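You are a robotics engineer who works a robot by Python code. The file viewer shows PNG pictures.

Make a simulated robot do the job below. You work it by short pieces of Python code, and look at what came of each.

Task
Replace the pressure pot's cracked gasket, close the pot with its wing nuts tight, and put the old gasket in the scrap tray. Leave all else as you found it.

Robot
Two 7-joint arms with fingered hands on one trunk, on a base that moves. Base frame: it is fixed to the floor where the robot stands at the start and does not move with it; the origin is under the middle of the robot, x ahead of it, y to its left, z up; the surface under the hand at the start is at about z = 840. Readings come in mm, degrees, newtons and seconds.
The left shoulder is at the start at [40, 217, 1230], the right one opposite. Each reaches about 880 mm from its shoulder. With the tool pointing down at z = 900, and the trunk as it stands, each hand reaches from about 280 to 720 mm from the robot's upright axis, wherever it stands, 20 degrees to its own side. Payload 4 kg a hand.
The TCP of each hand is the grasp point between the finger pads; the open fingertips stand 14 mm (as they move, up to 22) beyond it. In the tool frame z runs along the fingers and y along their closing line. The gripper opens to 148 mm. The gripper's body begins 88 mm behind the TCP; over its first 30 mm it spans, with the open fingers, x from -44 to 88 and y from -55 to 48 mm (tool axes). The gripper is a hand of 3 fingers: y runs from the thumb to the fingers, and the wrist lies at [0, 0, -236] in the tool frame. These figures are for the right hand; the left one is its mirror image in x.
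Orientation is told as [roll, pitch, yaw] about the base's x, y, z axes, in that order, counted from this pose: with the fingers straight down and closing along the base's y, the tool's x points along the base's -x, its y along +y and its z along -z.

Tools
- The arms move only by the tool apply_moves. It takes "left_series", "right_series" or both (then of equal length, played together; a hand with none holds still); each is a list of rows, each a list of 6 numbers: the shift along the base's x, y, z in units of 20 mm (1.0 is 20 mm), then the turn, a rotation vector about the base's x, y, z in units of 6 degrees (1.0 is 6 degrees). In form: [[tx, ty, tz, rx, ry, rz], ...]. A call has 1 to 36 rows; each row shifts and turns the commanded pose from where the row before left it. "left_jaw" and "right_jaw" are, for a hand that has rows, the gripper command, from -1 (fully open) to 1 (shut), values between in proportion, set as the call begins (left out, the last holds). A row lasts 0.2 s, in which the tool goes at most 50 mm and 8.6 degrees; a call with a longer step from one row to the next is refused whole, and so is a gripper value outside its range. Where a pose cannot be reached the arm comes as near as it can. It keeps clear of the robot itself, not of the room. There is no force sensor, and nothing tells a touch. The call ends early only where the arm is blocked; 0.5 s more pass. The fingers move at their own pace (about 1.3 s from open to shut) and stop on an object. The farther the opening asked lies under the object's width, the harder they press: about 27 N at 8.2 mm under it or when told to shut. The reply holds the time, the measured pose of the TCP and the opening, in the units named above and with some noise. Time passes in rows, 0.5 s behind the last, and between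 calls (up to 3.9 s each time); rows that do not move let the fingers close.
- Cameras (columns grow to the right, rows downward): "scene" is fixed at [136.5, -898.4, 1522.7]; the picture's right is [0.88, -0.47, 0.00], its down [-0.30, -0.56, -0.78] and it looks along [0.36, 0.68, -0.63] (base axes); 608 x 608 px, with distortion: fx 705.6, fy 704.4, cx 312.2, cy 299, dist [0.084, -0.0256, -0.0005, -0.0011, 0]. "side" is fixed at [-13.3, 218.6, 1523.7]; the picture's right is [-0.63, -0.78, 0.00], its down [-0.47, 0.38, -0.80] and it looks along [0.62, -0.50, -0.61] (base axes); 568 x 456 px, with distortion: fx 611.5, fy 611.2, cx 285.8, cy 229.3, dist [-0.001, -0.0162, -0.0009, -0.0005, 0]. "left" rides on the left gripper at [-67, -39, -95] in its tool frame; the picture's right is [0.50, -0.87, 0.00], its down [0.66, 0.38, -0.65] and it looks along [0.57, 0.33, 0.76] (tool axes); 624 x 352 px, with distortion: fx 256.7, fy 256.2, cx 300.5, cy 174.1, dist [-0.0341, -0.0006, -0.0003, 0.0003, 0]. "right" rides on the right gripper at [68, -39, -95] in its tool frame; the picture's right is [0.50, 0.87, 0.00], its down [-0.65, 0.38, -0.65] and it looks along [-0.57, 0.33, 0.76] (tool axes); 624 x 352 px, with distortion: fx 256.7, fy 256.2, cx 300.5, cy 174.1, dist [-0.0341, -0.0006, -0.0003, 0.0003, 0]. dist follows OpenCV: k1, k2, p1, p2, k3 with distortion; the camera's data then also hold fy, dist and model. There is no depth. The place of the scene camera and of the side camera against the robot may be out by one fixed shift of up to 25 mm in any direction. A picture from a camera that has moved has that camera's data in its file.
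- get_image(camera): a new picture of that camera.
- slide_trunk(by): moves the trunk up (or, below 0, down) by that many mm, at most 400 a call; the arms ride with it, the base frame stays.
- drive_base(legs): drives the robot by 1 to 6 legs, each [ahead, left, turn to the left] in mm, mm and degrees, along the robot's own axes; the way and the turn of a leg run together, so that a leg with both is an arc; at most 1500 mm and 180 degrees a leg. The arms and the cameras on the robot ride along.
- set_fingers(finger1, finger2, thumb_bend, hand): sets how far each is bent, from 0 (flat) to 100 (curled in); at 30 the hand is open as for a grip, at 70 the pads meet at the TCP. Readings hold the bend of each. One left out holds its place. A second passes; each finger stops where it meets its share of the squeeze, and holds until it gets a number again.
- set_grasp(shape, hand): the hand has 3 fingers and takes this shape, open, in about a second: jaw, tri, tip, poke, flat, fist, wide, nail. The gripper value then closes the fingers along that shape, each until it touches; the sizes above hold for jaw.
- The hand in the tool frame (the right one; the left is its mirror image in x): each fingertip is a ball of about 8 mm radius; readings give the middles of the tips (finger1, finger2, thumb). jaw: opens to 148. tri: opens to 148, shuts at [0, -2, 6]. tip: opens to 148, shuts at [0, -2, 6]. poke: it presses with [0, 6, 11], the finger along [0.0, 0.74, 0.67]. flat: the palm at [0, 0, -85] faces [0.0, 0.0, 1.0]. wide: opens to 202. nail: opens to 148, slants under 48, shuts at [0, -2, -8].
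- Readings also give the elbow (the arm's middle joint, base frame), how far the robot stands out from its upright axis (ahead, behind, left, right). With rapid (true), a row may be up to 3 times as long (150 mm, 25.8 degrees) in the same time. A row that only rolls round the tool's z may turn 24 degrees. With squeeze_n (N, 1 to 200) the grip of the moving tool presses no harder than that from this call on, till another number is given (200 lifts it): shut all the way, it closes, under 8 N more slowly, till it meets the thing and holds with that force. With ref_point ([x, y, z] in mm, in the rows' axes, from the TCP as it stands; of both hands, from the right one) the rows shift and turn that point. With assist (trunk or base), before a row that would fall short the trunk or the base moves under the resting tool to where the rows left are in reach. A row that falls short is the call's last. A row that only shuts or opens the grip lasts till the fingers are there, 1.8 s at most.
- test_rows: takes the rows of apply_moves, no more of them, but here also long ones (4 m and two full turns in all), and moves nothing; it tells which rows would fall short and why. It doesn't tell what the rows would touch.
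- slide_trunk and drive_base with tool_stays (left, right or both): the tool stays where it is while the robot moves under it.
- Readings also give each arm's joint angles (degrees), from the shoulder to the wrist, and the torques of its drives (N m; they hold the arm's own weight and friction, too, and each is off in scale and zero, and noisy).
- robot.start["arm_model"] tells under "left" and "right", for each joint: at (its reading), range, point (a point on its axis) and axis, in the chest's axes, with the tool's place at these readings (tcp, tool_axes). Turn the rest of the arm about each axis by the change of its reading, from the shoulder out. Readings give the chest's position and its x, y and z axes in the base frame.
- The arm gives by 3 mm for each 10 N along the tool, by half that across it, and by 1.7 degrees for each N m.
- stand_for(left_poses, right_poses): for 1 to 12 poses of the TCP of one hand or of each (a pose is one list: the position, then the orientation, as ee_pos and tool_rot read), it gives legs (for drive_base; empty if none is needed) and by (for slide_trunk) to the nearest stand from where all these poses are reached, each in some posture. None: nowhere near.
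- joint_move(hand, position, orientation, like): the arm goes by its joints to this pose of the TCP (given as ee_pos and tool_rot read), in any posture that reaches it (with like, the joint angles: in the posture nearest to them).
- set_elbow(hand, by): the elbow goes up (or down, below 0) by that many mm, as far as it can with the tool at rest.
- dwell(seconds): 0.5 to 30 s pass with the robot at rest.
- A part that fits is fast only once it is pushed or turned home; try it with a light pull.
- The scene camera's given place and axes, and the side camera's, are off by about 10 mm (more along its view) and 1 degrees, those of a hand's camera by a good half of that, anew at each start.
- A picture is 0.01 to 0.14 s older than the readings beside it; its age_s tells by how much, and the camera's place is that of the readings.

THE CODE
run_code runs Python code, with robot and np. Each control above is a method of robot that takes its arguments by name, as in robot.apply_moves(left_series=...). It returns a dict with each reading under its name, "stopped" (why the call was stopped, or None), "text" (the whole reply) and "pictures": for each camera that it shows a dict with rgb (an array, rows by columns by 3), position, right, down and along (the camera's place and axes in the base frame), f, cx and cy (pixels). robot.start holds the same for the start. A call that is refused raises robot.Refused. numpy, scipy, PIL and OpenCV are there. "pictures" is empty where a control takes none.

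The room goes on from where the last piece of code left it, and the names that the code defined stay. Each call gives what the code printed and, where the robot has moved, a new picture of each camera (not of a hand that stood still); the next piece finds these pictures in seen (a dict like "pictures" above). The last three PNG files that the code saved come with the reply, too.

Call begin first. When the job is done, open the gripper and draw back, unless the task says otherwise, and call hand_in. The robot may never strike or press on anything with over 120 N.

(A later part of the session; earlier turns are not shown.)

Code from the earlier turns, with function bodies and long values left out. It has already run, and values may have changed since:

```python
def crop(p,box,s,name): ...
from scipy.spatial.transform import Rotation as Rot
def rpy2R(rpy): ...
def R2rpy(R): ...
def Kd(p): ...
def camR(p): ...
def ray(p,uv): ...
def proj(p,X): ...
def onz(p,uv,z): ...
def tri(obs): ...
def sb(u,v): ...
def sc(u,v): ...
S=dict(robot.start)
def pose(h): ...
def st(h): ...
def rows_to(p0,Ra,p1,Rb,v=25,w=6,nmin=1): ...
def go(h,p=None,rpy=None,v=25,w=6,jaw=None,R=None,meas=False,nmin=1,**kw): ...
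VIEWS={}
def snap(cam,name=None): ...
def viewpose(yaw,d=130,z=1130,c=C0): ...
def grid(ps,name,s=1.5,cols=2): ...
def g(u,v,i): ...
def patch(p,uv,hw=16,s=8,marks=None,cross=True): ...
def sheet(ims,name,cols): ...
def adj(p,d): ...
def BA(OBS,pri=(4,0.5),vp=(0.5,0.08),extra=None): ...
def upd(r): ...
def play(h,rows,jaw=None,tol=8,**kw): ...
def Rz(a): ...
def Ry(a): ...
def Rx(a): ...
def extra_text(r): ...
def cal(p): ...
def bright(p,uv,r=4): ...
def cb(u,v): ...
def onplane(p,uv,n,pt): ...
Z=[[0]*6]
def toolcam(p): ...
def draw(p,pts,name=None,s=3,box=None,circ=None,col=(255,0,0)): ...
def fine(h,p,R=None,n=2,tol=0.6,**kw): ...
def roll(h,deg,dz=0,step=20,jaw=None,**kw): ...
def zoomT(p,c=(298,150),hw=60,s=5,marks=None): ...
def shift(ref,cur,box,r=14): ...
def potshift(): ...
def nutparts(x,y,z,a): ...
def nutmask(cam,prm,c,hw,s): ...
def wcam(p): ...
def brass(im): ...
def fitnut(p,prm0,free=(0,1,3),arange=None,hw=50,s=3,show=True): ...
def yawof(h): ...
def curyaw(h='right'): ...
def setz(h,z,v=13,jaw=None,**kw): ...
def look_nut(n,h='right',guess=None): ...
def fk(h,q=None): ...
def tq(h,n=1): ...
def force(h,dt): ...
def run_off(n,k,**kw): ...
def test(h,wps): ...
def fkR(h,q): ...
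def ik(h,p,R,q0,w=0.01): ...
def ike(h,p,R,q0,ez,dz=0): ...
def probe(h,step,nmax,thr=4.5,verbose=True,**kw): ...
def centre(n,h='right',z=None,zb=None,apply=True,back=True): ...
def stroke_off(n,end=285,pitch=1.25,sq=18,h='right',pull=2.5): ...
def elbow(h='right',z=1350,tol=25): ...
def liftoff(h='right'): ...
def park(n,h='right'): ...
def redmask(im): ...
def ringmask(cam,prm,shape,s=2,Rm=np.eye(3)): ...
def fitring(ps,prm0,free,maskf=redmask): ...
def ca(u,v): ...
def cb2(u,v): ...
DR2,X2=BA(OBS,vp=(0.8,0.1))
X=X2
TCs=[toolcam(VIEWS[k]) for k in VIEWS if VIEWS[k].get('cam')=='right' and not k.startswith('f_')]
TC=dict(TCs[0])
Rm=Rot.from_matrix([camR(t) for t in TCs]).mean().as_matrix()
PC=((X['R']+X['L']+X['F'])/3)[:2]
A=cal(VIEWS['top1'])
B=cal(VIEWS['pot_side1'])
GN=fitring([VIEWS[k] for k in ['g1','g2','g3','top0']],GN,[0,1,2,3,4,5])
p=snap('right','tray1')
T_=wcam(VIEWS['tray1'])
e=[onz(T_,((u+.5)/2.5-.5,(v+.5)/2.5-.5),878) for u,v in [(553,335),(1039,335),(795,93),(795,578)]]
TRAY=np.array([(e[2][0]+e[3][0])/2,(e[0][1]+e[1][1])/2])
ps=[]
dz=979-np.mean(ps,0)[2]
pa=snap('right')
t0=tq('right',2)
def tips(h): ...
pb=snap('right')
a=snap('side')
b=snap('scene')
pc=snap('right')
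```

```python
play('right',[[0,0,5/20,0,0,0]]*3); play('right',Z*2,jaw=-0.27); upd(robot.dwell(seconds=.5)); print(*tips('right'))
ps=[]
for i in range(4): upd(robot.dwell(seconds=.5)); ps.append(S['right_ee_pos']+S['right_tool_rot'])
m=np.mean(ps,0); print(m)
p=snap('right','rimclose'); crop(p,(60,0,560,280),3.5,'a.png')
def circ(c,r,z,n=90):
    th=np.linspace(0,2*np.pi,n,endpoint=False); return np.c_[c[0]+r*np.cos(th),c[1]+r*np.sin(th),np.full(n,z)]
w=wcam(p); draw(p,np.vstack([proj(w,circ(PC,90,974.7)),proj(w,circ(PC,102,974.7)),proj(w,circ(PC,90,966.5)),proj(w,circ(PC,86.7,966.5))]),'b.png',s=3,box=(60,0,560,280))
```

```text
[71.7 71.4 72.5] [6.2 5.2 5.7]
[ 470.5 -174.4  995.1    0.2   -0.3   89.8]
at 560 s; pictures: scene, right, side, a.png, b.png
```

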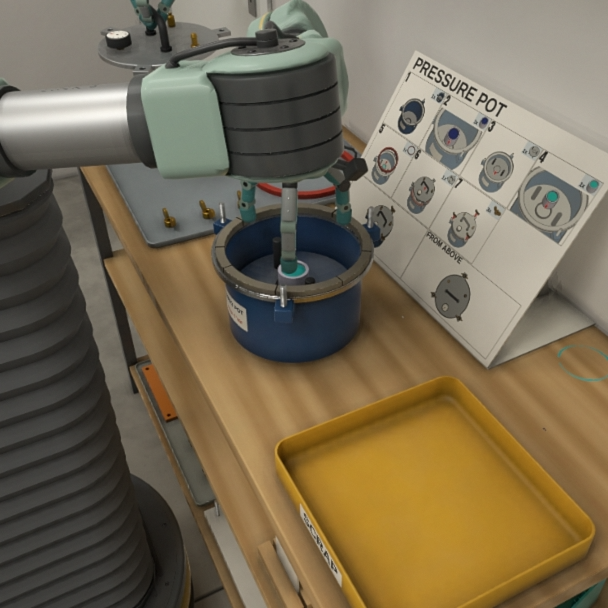

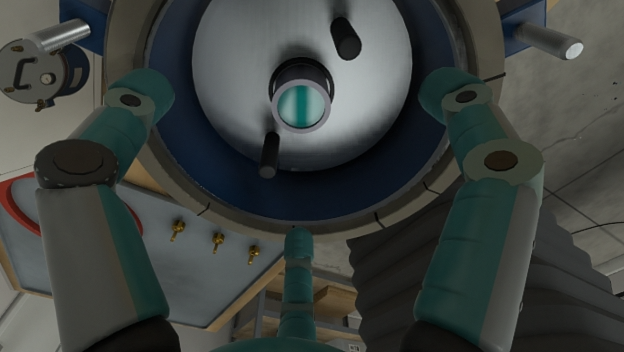

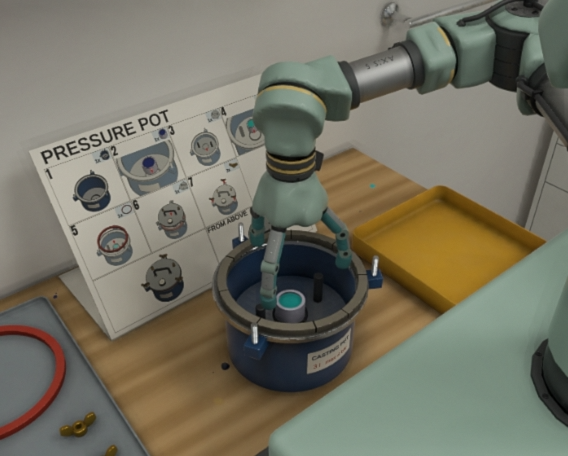

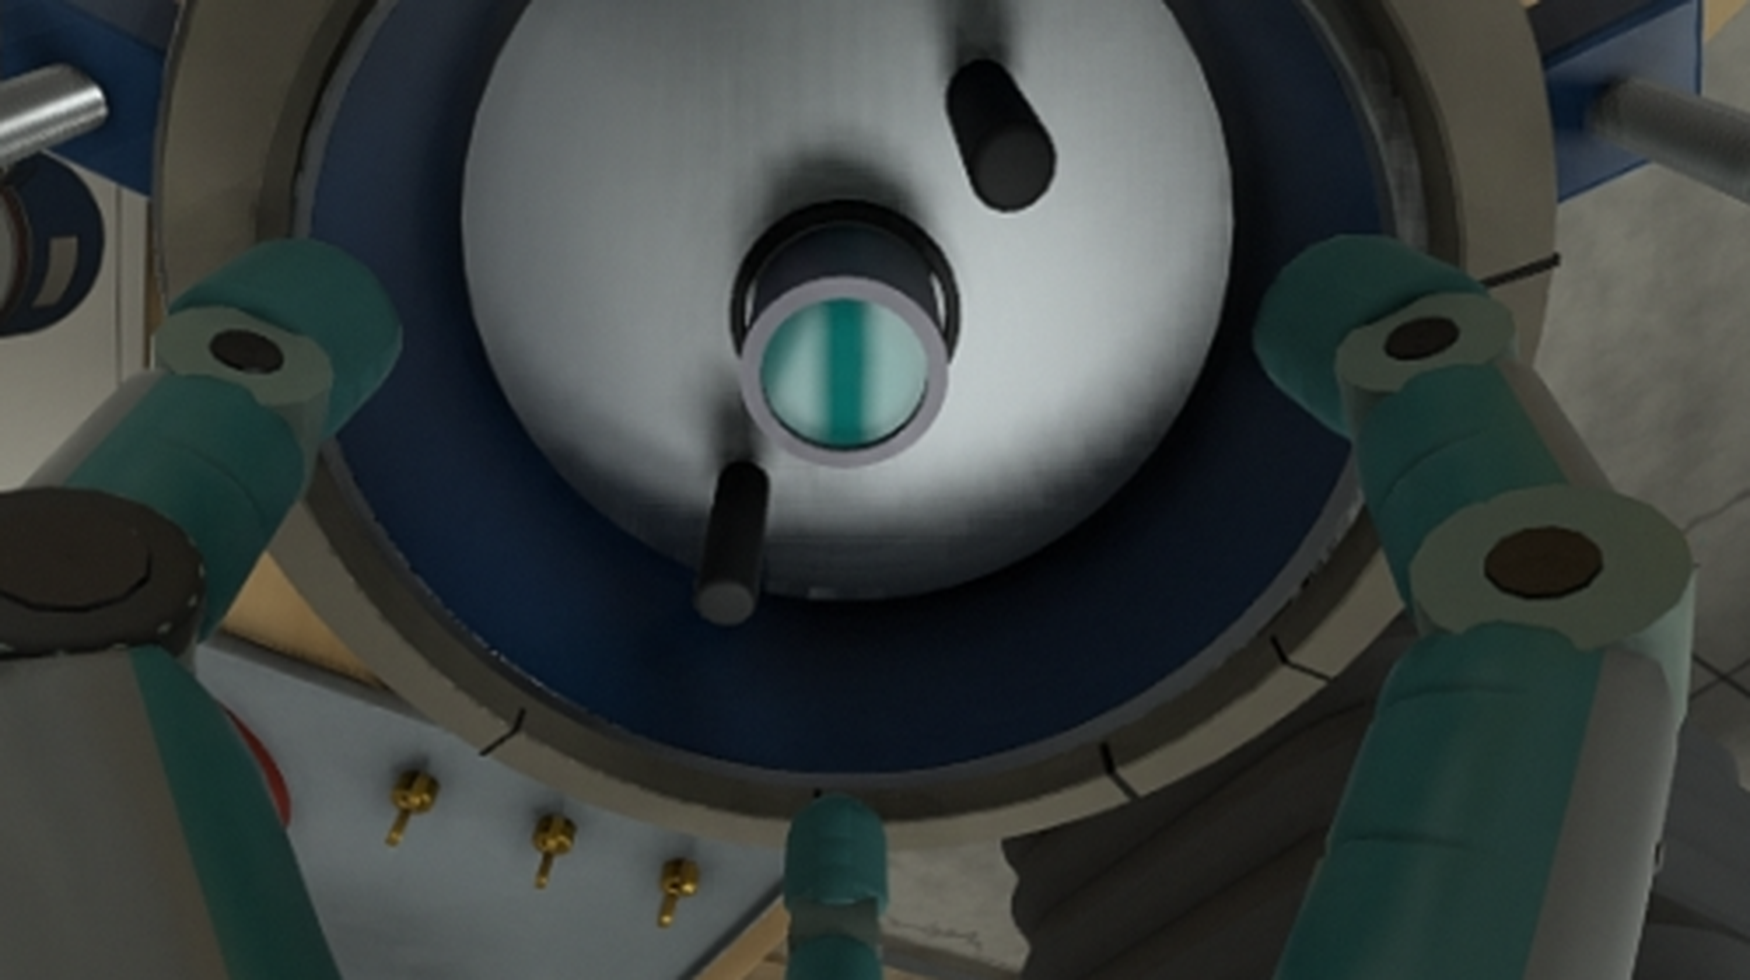

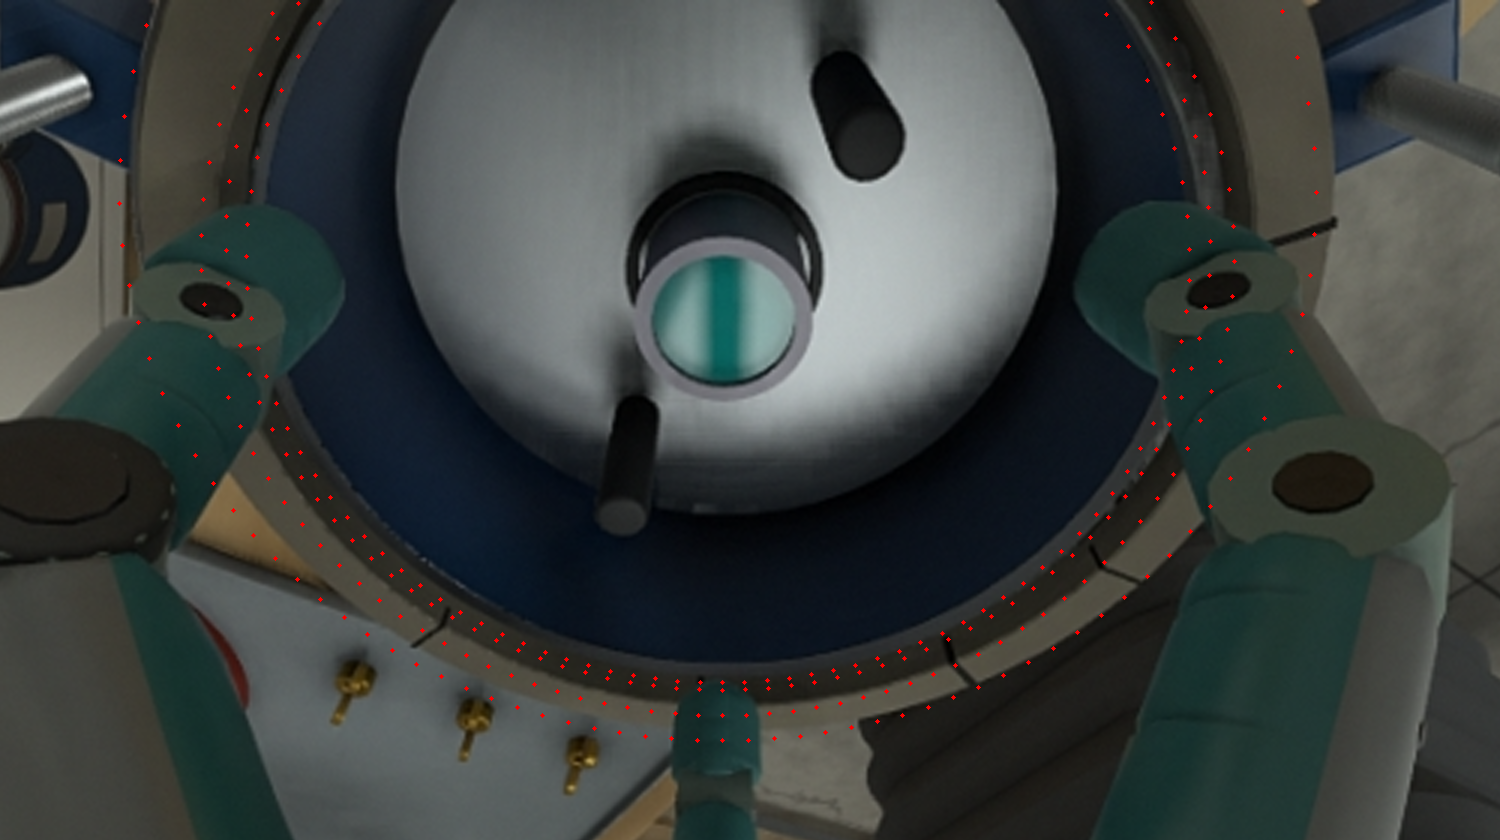

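```python
go('right',[470,-175,1110],[0,0,90],v=20)
go('right',[460,-175,1090],R=Ry(-38)@rpy2R([0,0,150]),w=8); upd(robot.dwell(seconds=0.5)); st('right'); p=snap('right','top2')
crop(p,(160,0,450,290),4.5,'a.png')
go('right',[460,-300,1120],[0,0,90],w=8)
go('right',[470,-350,1040],R=Rx(25)@rpy2R([0,0,60]),w=8); upd(robot.dwell(seconds=0.5)); p=snap('right','pot_side2'); crop(p,(160,60,440,220),6,'b.png')
```

```text
right t 564.8 pos [460.4, -173.9, 1087.6] rot [-21.0, 32.2, 144.1] w 126.7 q [119.5, 41.9, -115.3, 142.6, -146.6, 92.0, 18.0] tq [16.55, -2.38, 4.0, -2.2, -0.7, -0.14, 0.08]
at 570 s; pictures: scene, right, side, a.png, b.png
```

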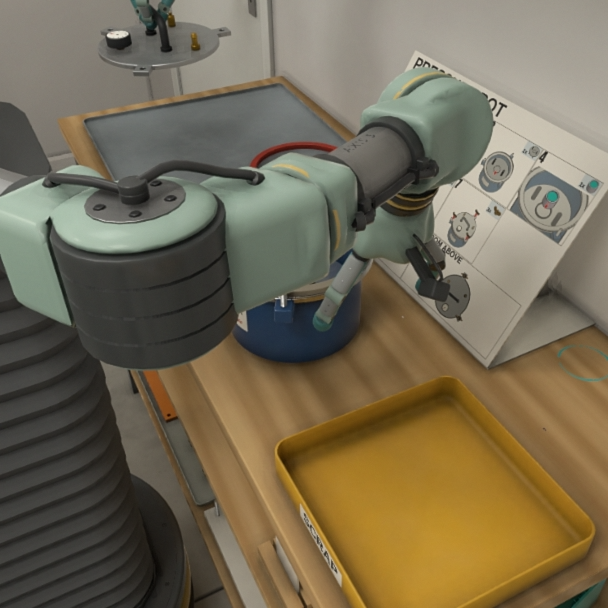

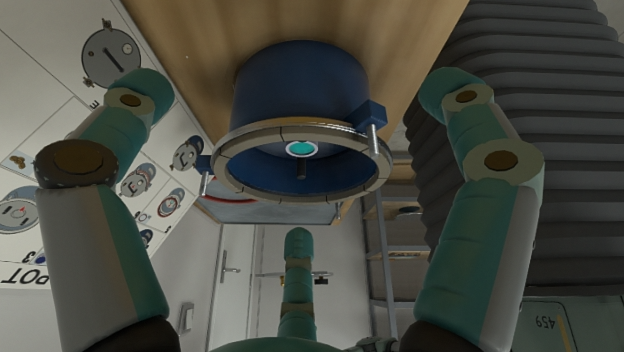

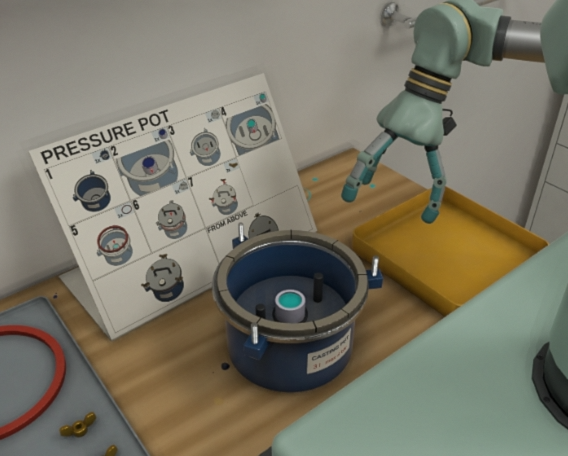

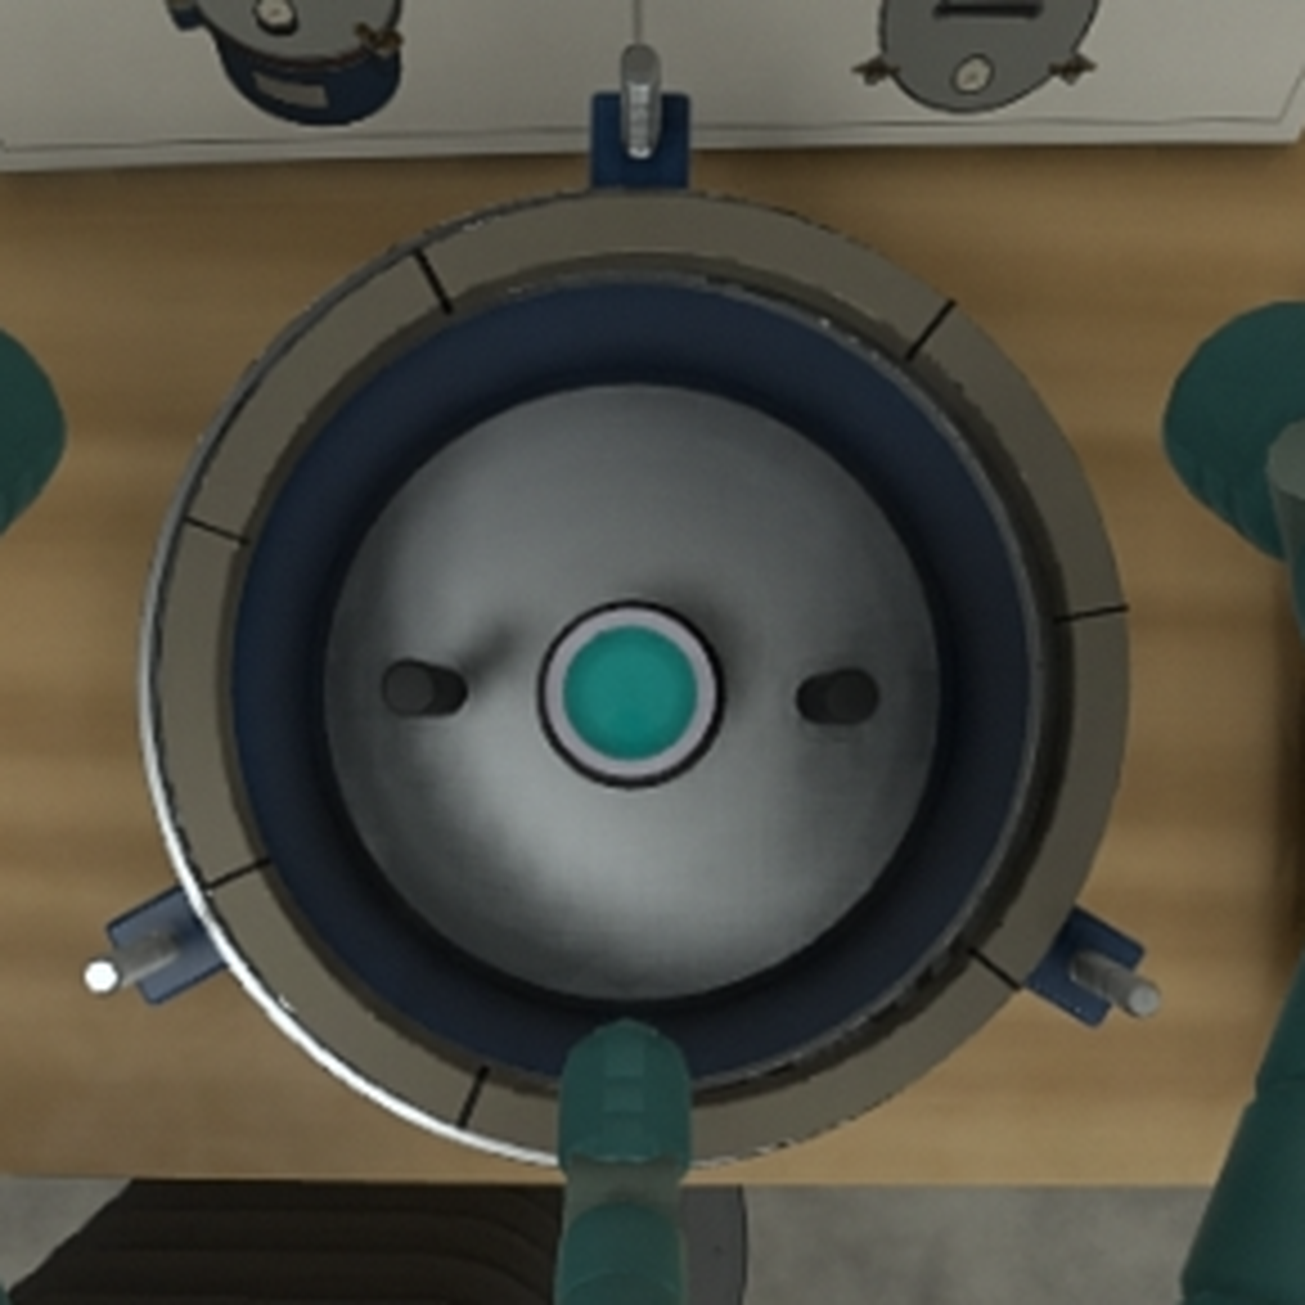

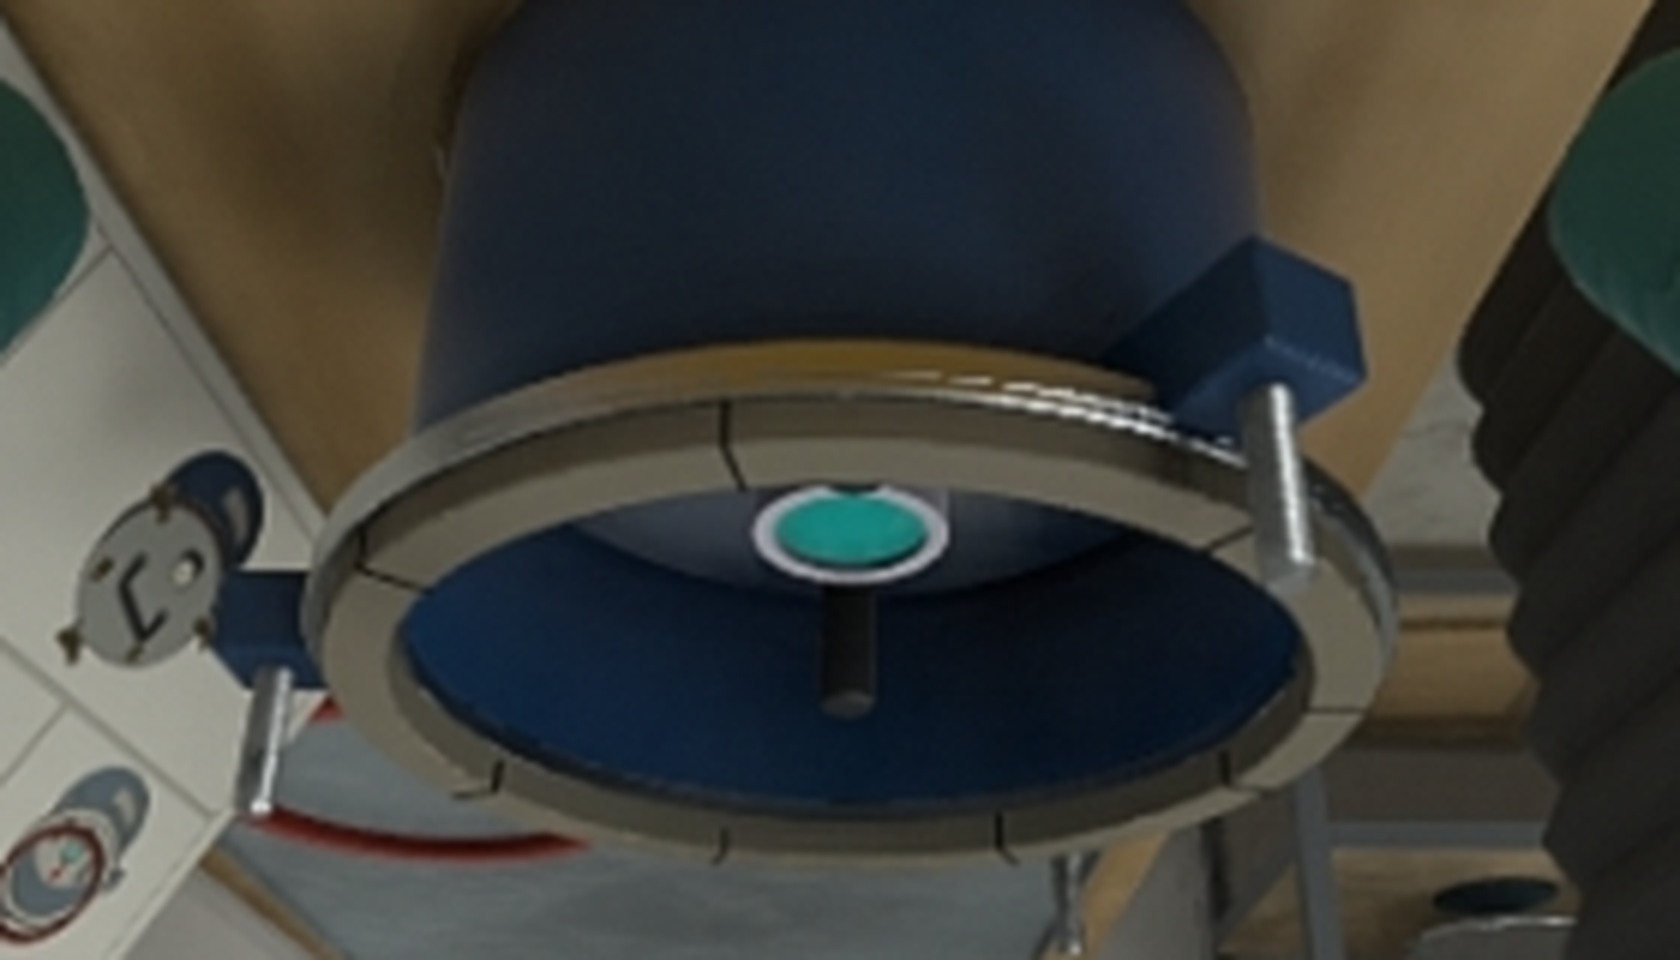

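```python
def meanpose(h,n=4):
    ps=[]
    for i in range(n): upd(robot.dwell(seconds=.5)); ps.append(S[h+'_ee_pos']+S[h+'_tool_rot'])
    return np.mean(ps,0)
def exact(h,p,yaw,n=4):
    m=meanpose(h,n); e=np.array(p,float)-m[:3]; rv=Rot.from_matrix(rpy2R([0,0,yaw])@rpy2R(m[3:]).T).as_rotvec(degrees=True)
    play(h,[list(e/20)+list(rv/6),[0]*6]); return e,rv
go('right',[465,-300,1100],[0,0,90],w=8); go('right',[*PC,1080],[0,0,90]); elbow('right',1350)
go('right',[*PC,1000],[0,0,90],v=15); print(exact('right',[PC[0],PC[1]-0.7,1000],90)); print(meanpose('right',3))
play('right',[[0,0,-22.7/4/20,0,0,0]]*4); t0=tq('right',2); st('right')
for j in [-0.42,-0.49]:
    play('right',Z*3,jaw=j); print(j,S['right_grip_width'],*tips('right'),force('right',tq('right')-t0),S['right_ee_pos'])
pa=snap('right')
play('right',[[0,0,2/20,0,0,0]]*5); print(S['right_grip_width'],*tips('right'),force('right',tq('right')-t0),S['right_ee_pos'])
pb=snap('right'); grid([pa,pb],'a.png'); a=snap('side'); b=snap('scene')
sheet([patch(a,(292,280),95,4.5,cross=False),patch(b,(293,250),95,4.5,cross=False)],'b.png',2)
```

```text
(array([ 1.6, -1.5, -0.8]), array([ 0.2,  0. , -0.2]))
[ 470.1 -174.1  997.7   -0.1   -0.1   89.8]
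right t 581.5 pos [470.0, -174.2, 974.7] rot [-0.1, -0.1, 89.8] w 126.7 q [101.6, 37.8, -109.4, 109.6, -112.2, 89.5, 43.6] tq [21.19, -0.95, 5.01, -0.73, -0.01, -0.03, 0.04]
-0.42 143.4 [80.2 80.2 80.5] [6.2 5.3 6.2] [ 0.2  0.3 -0.6 -0. ] [470.1, -174.3, 974.7]
-0.49 147.4 [82.9 82.7 82.6] [5.5 4.8 4.7] [-1.3  0.1 -0.1 -0. ] [469.5, -174.6, 974.4]
148.8 [82.9 83.5 85.1] [5.5 4.9 4.6] [-0.2  0.1  0.1  0. ] [471.9, -173.5, 984.2]
at 586 s; pictures: scene, right, side, a.png, b.png
```

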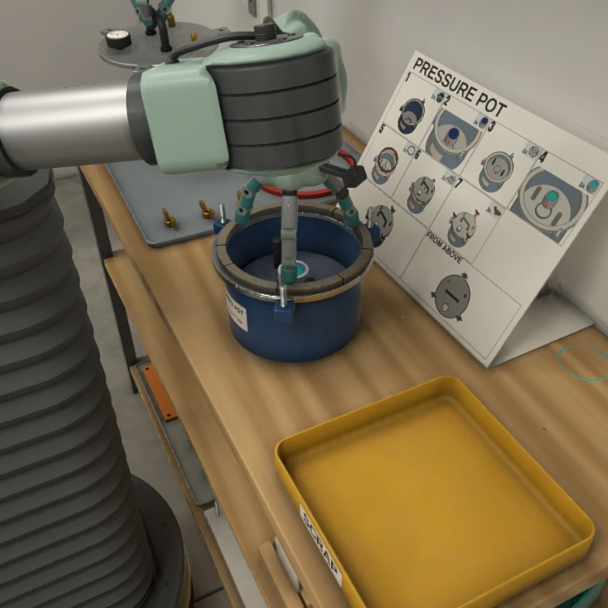

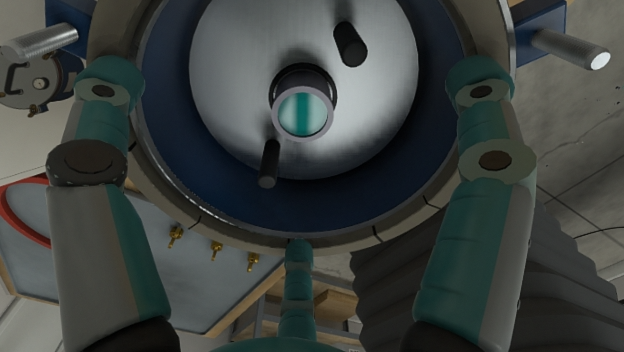

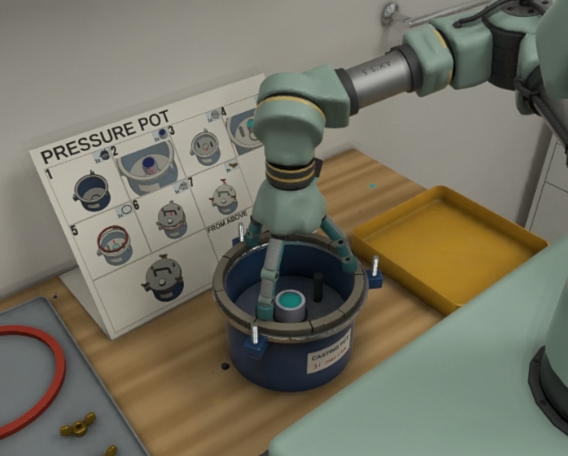

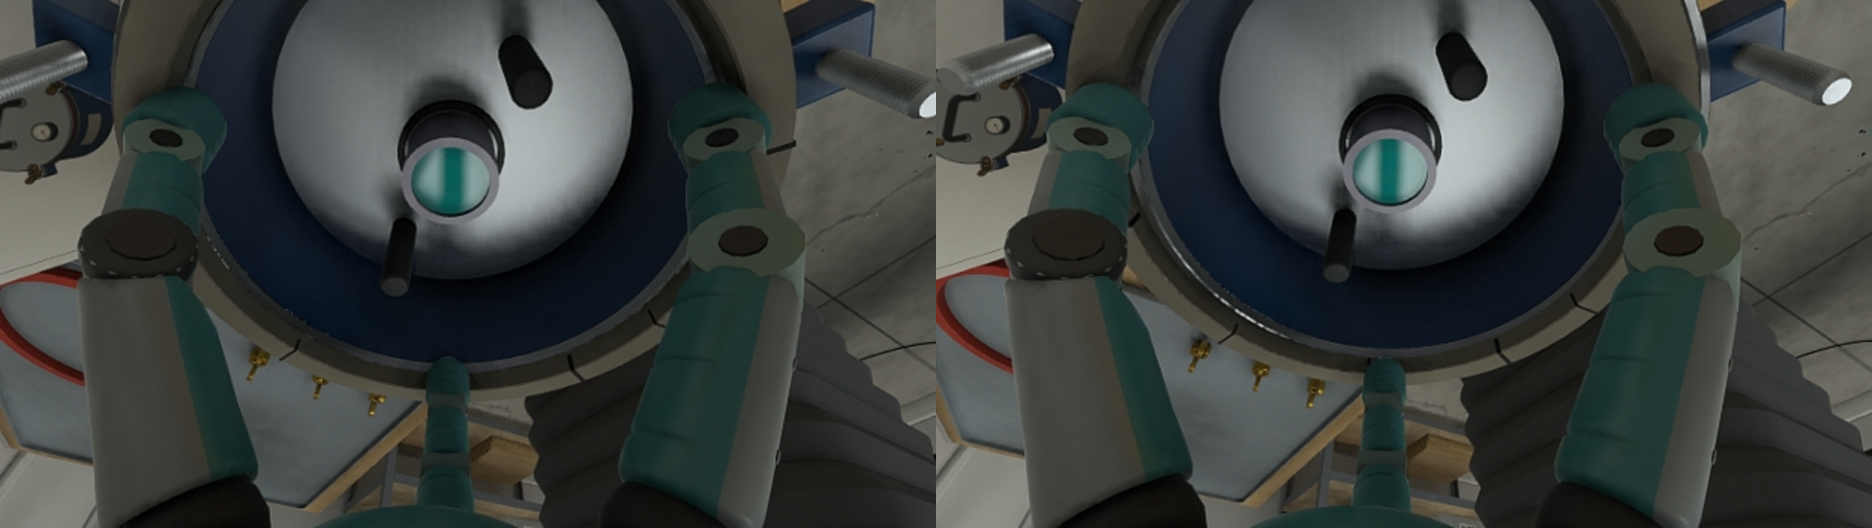

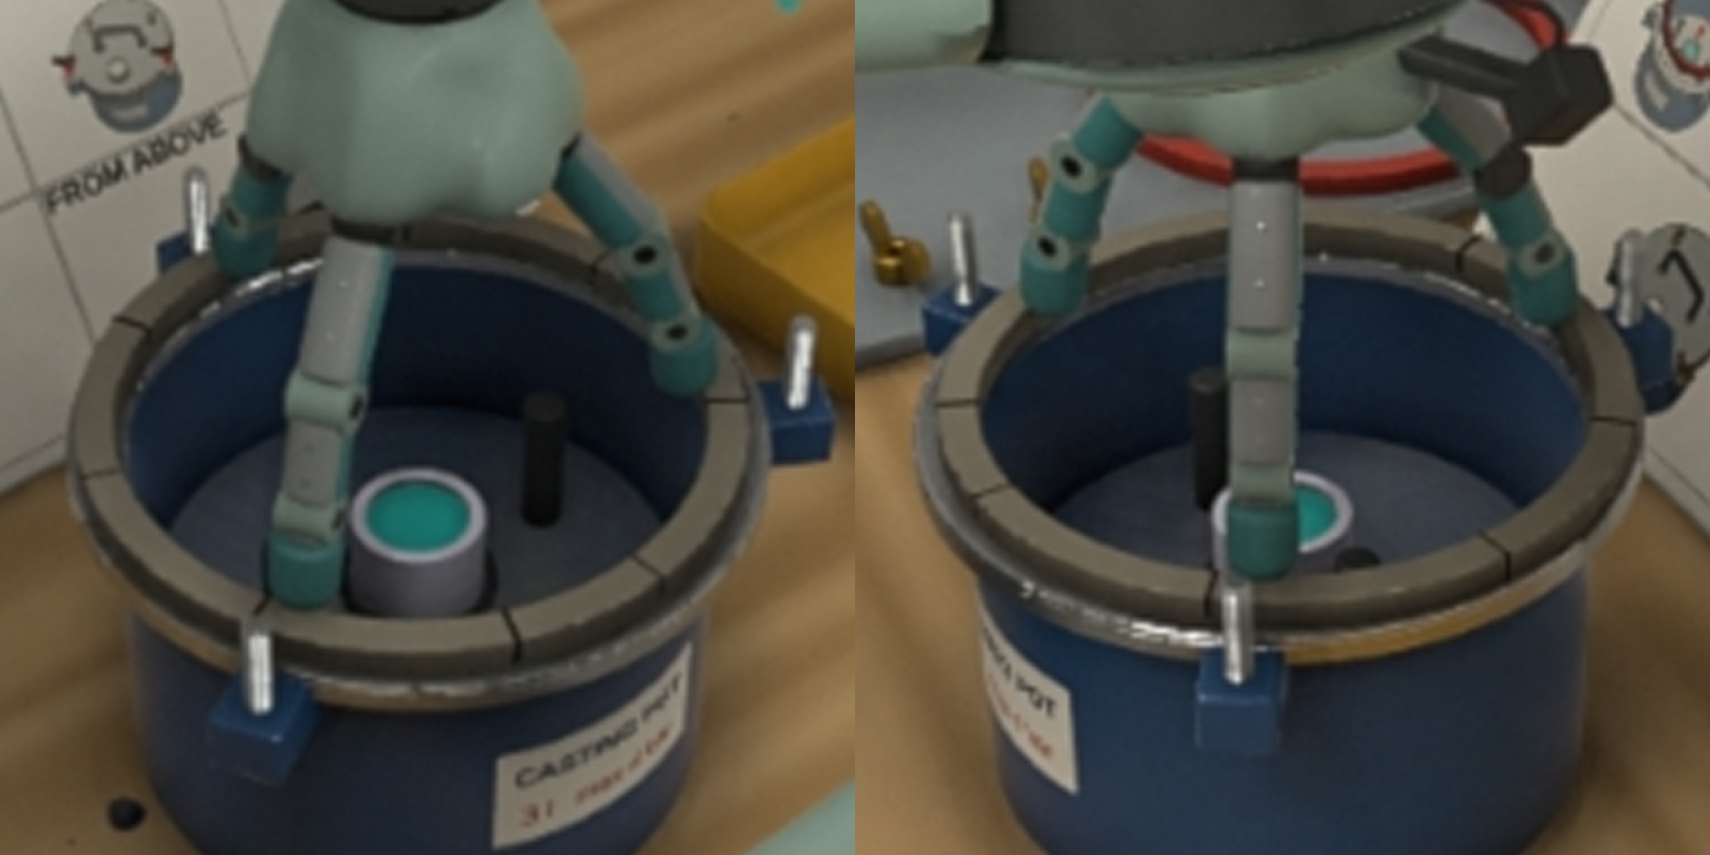

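```python
play('right',Z*3,jaw=-0.3); play('right',[[-0.5/20,0,-3.5/20,0,0,0]]*3); t0=tq('right',2); st('right')
for j in [-0.45,-0.56]:
    play('right',Z*3,jaw=j); print(j,S['right_grip_width'],*tips('right'),force('right',tq('right')-t0),S['right_ee_pos'])
pa=snap('right'); ims=[]
for i in range(6):
    play('right',[[0,0,1/20,0,0,0]]*2); print(S['right_grip_width'],*tips('right'),force('right',tq('right')-t0),S['right_ee_pos'])
    ims.append(patch(snap('side'),(292,290),90,3.3,cross=False))
sheet(ims,'b.png',3); pb=snap('right'); grid([pa,pb],'a.png')
```

```text
right t 588.7 pos [468.7, -172.7, 973.8] rot [-0.1, -0.1, 89.8] w 128.0 q [101.4, 37.9, -109.3, 109.9, -112.4, 89.5, 43.9] tq [21.17, -0.64, 5.22, -0.79, 0.0, -0.01, 0.05]
-0.45 145.5 [81.8 80.9 81.6] [5.8 4.7 6.1] [ 0.1 -0.1 -0.4  0. ] [468.7, -172.7, 973.9]
-0.56 149.0 [83.3 84.6 79.5] [7.  3.7 4.9] [11.2 -1.5 -1.3  0. ] [473.3, -173.5, 973.7]
151.4 [86.4 87.2 77.7] [1.7 4.  5.6] [11.  -9.6 -2.2 -0. ] [472.0, -176.2, 975.1]
148.9 [87.4 90.5 74.7] [4.3 2.4 6.8] [ 0.4  0.  -0.9  0. ] [469.3, -173.3, 978.7]
149.8 [86.3 89.1 76.7] [3.  3.  6.8] [ 0.1  0.2 -1.1  0. ] [468.7, -173.0, 980.4]
151.7 [88.  88.4 75.6] [3.7 2.5 5.9] [ 0.2  0.3 -1.7 -0. ] [468.8, -173.2, 981.9]
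150.4 [88.  87.2 76.7] [3.7 2.5 6. ] [ 0.1 -0.1 -1.2  0. ] [471.1, -174.3, 982.7]
151.6 [84.3 87.  80. ] [4.2 3.  5.1] [ 0.2  0.1 -0.8  0. ] [468.0, -174.7, 984.8]
at 602 s; pictures: scene, side, b.png, a.png
```

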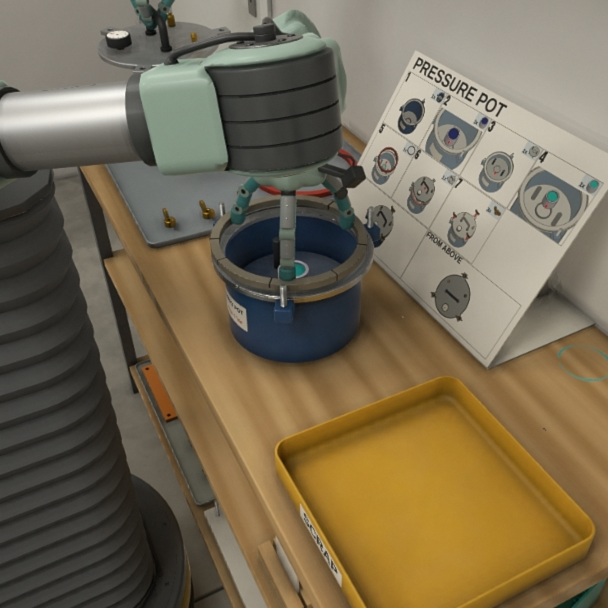

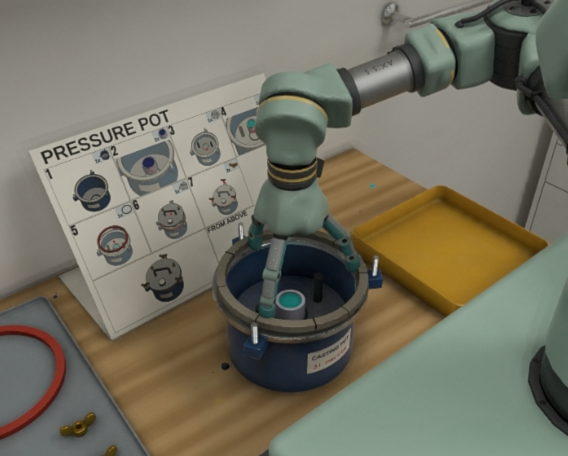

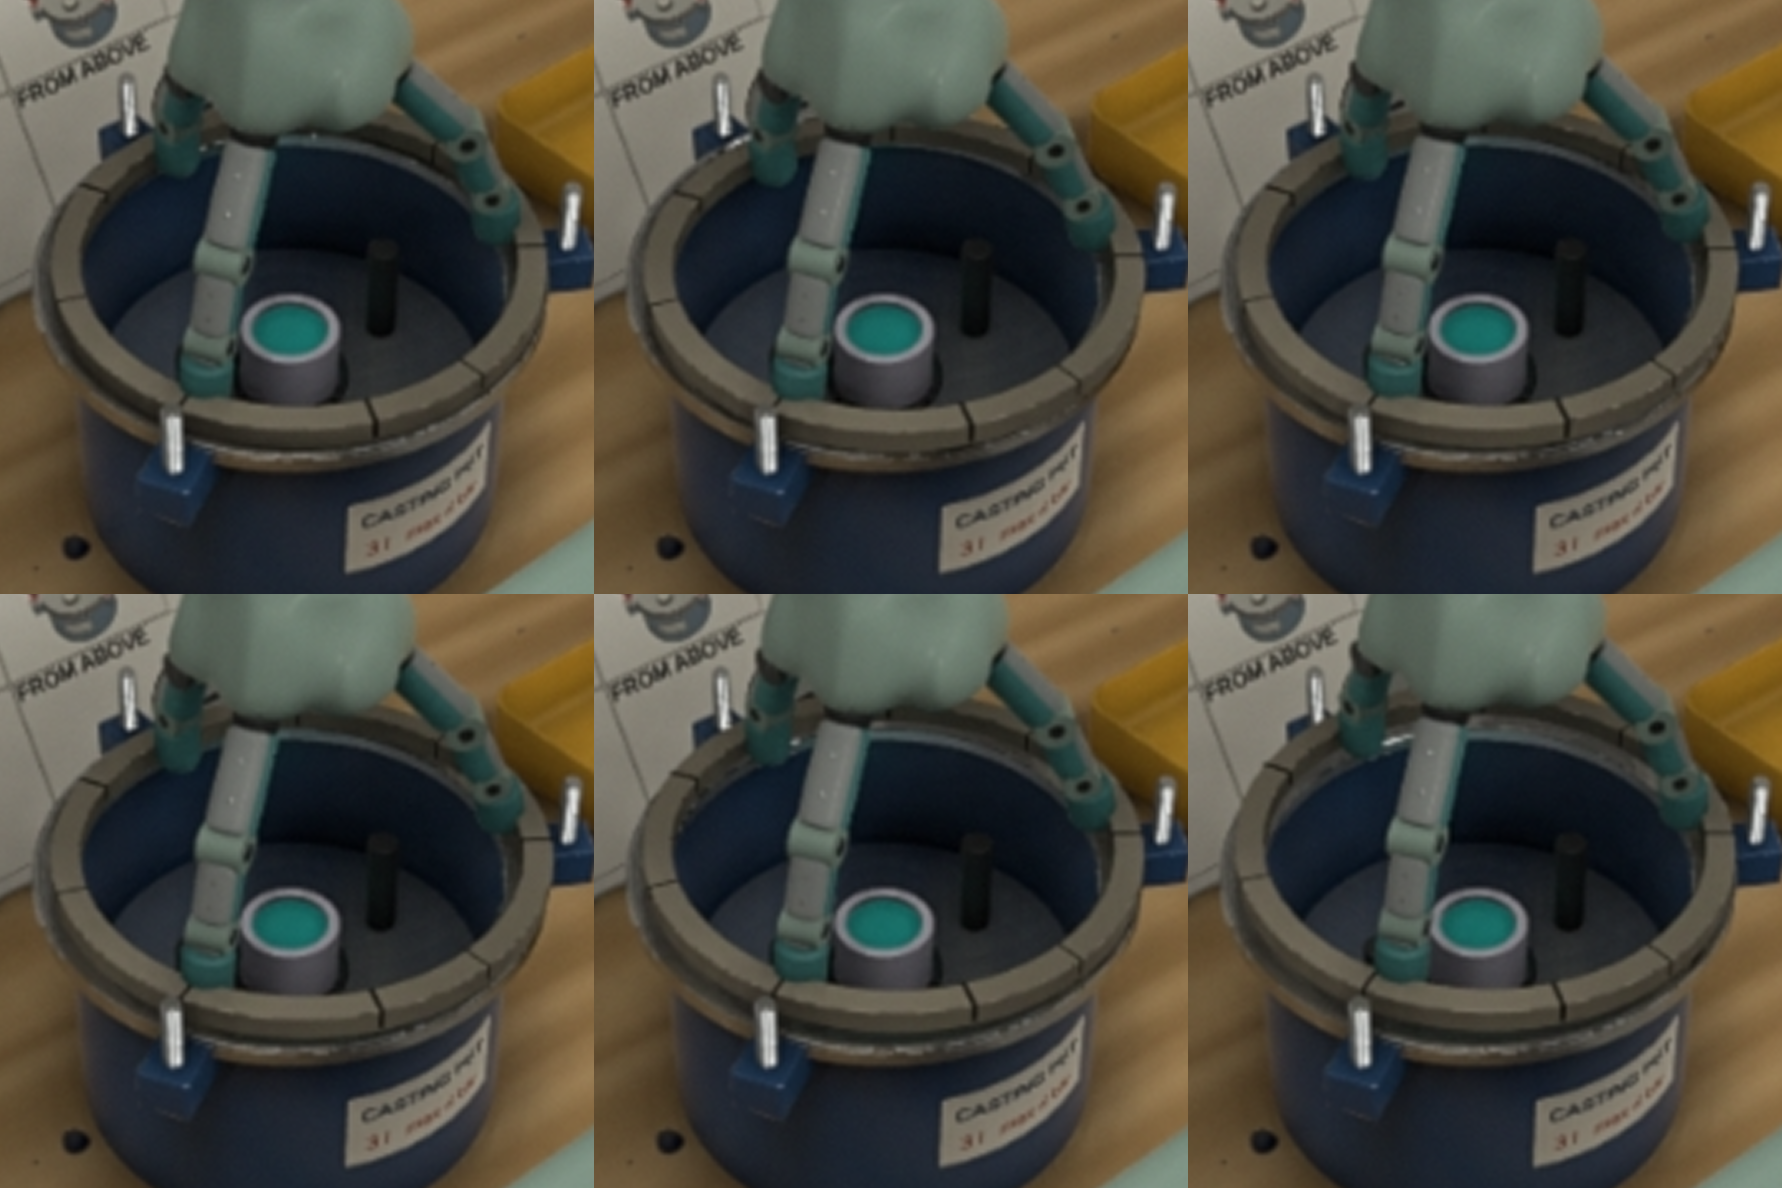

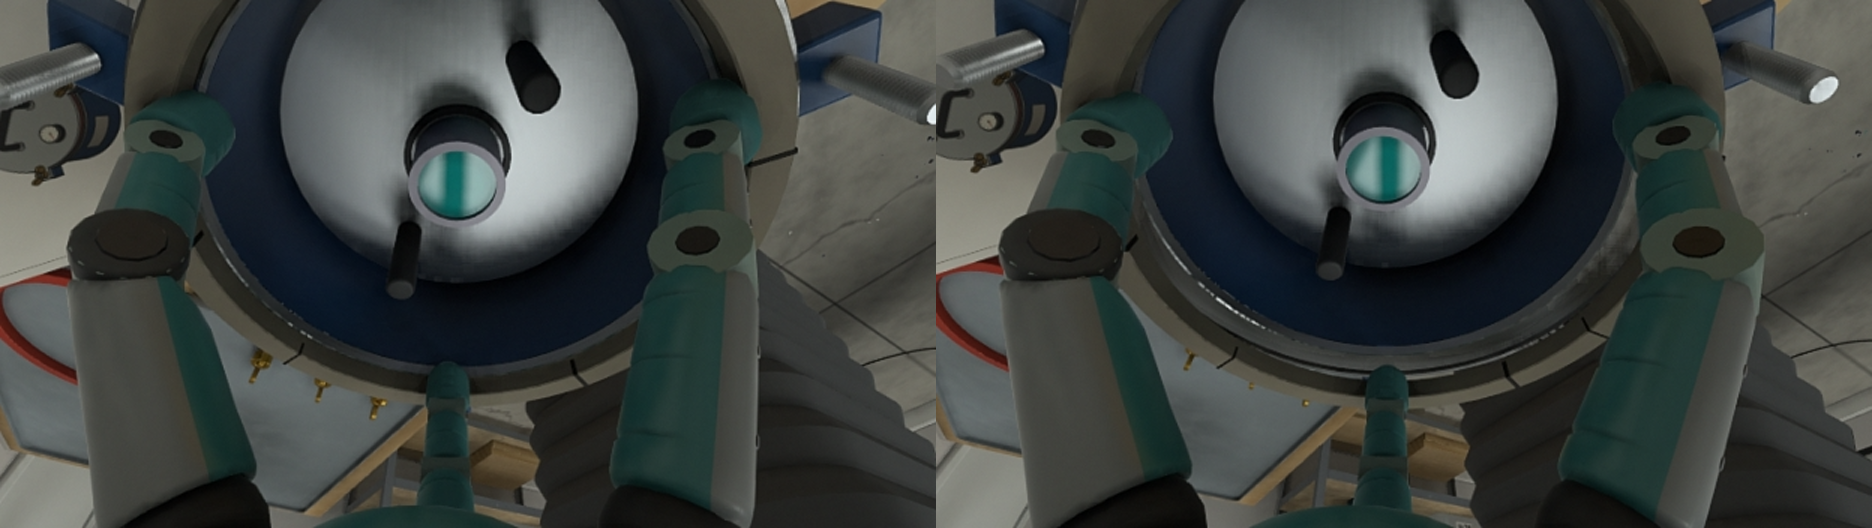

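```python
ims=[]
for i in range(3):
    upd(robot.dwell(seconds=1.5)); print(S['right_grip_width'],*tips('right')); ims.append(patch(snap('side'),(292,280),90,3.3,cross=False))
for i in range(3):
    play('right',[[0,0,3/20,0,0,0]]*4); print(S['right_grip_width'],*tips('right'),S['right_ee_pos']); ims.append(patch(snap('side'),(292,280),90,3.3,cross=False))
sheet(ims,'b.png',3); potshift()
```

```text
150.8 [84.2 87.9 80. ] [3.9 2.7 5.1]
151.1 [87.2 87.9 79. ] [2.9 3.4 6.3]
152.5 [87.2 87.2 79. ] [2.9 2.9 6.3]
150.3 [87.2 87.2 79. ] [2.9 2.9 6.3] [468.7, -173.4, 999.0]
149.8 [86.5 85.7 79. ] [4.2 3.2 6.3] [467.6, -172.4, 1009.6]
157.7 [86.9 87.5 87. ] [3.  3.4 3.7] [469.1, -173.6, 1021.0]
pot px: side label [0.1 0.2 1. ] side lugL [-0.3  5.3  0.7] scene label [-0.1  0.2  1. ]
at 611 s; pictures: scene, right, side, b.png
```

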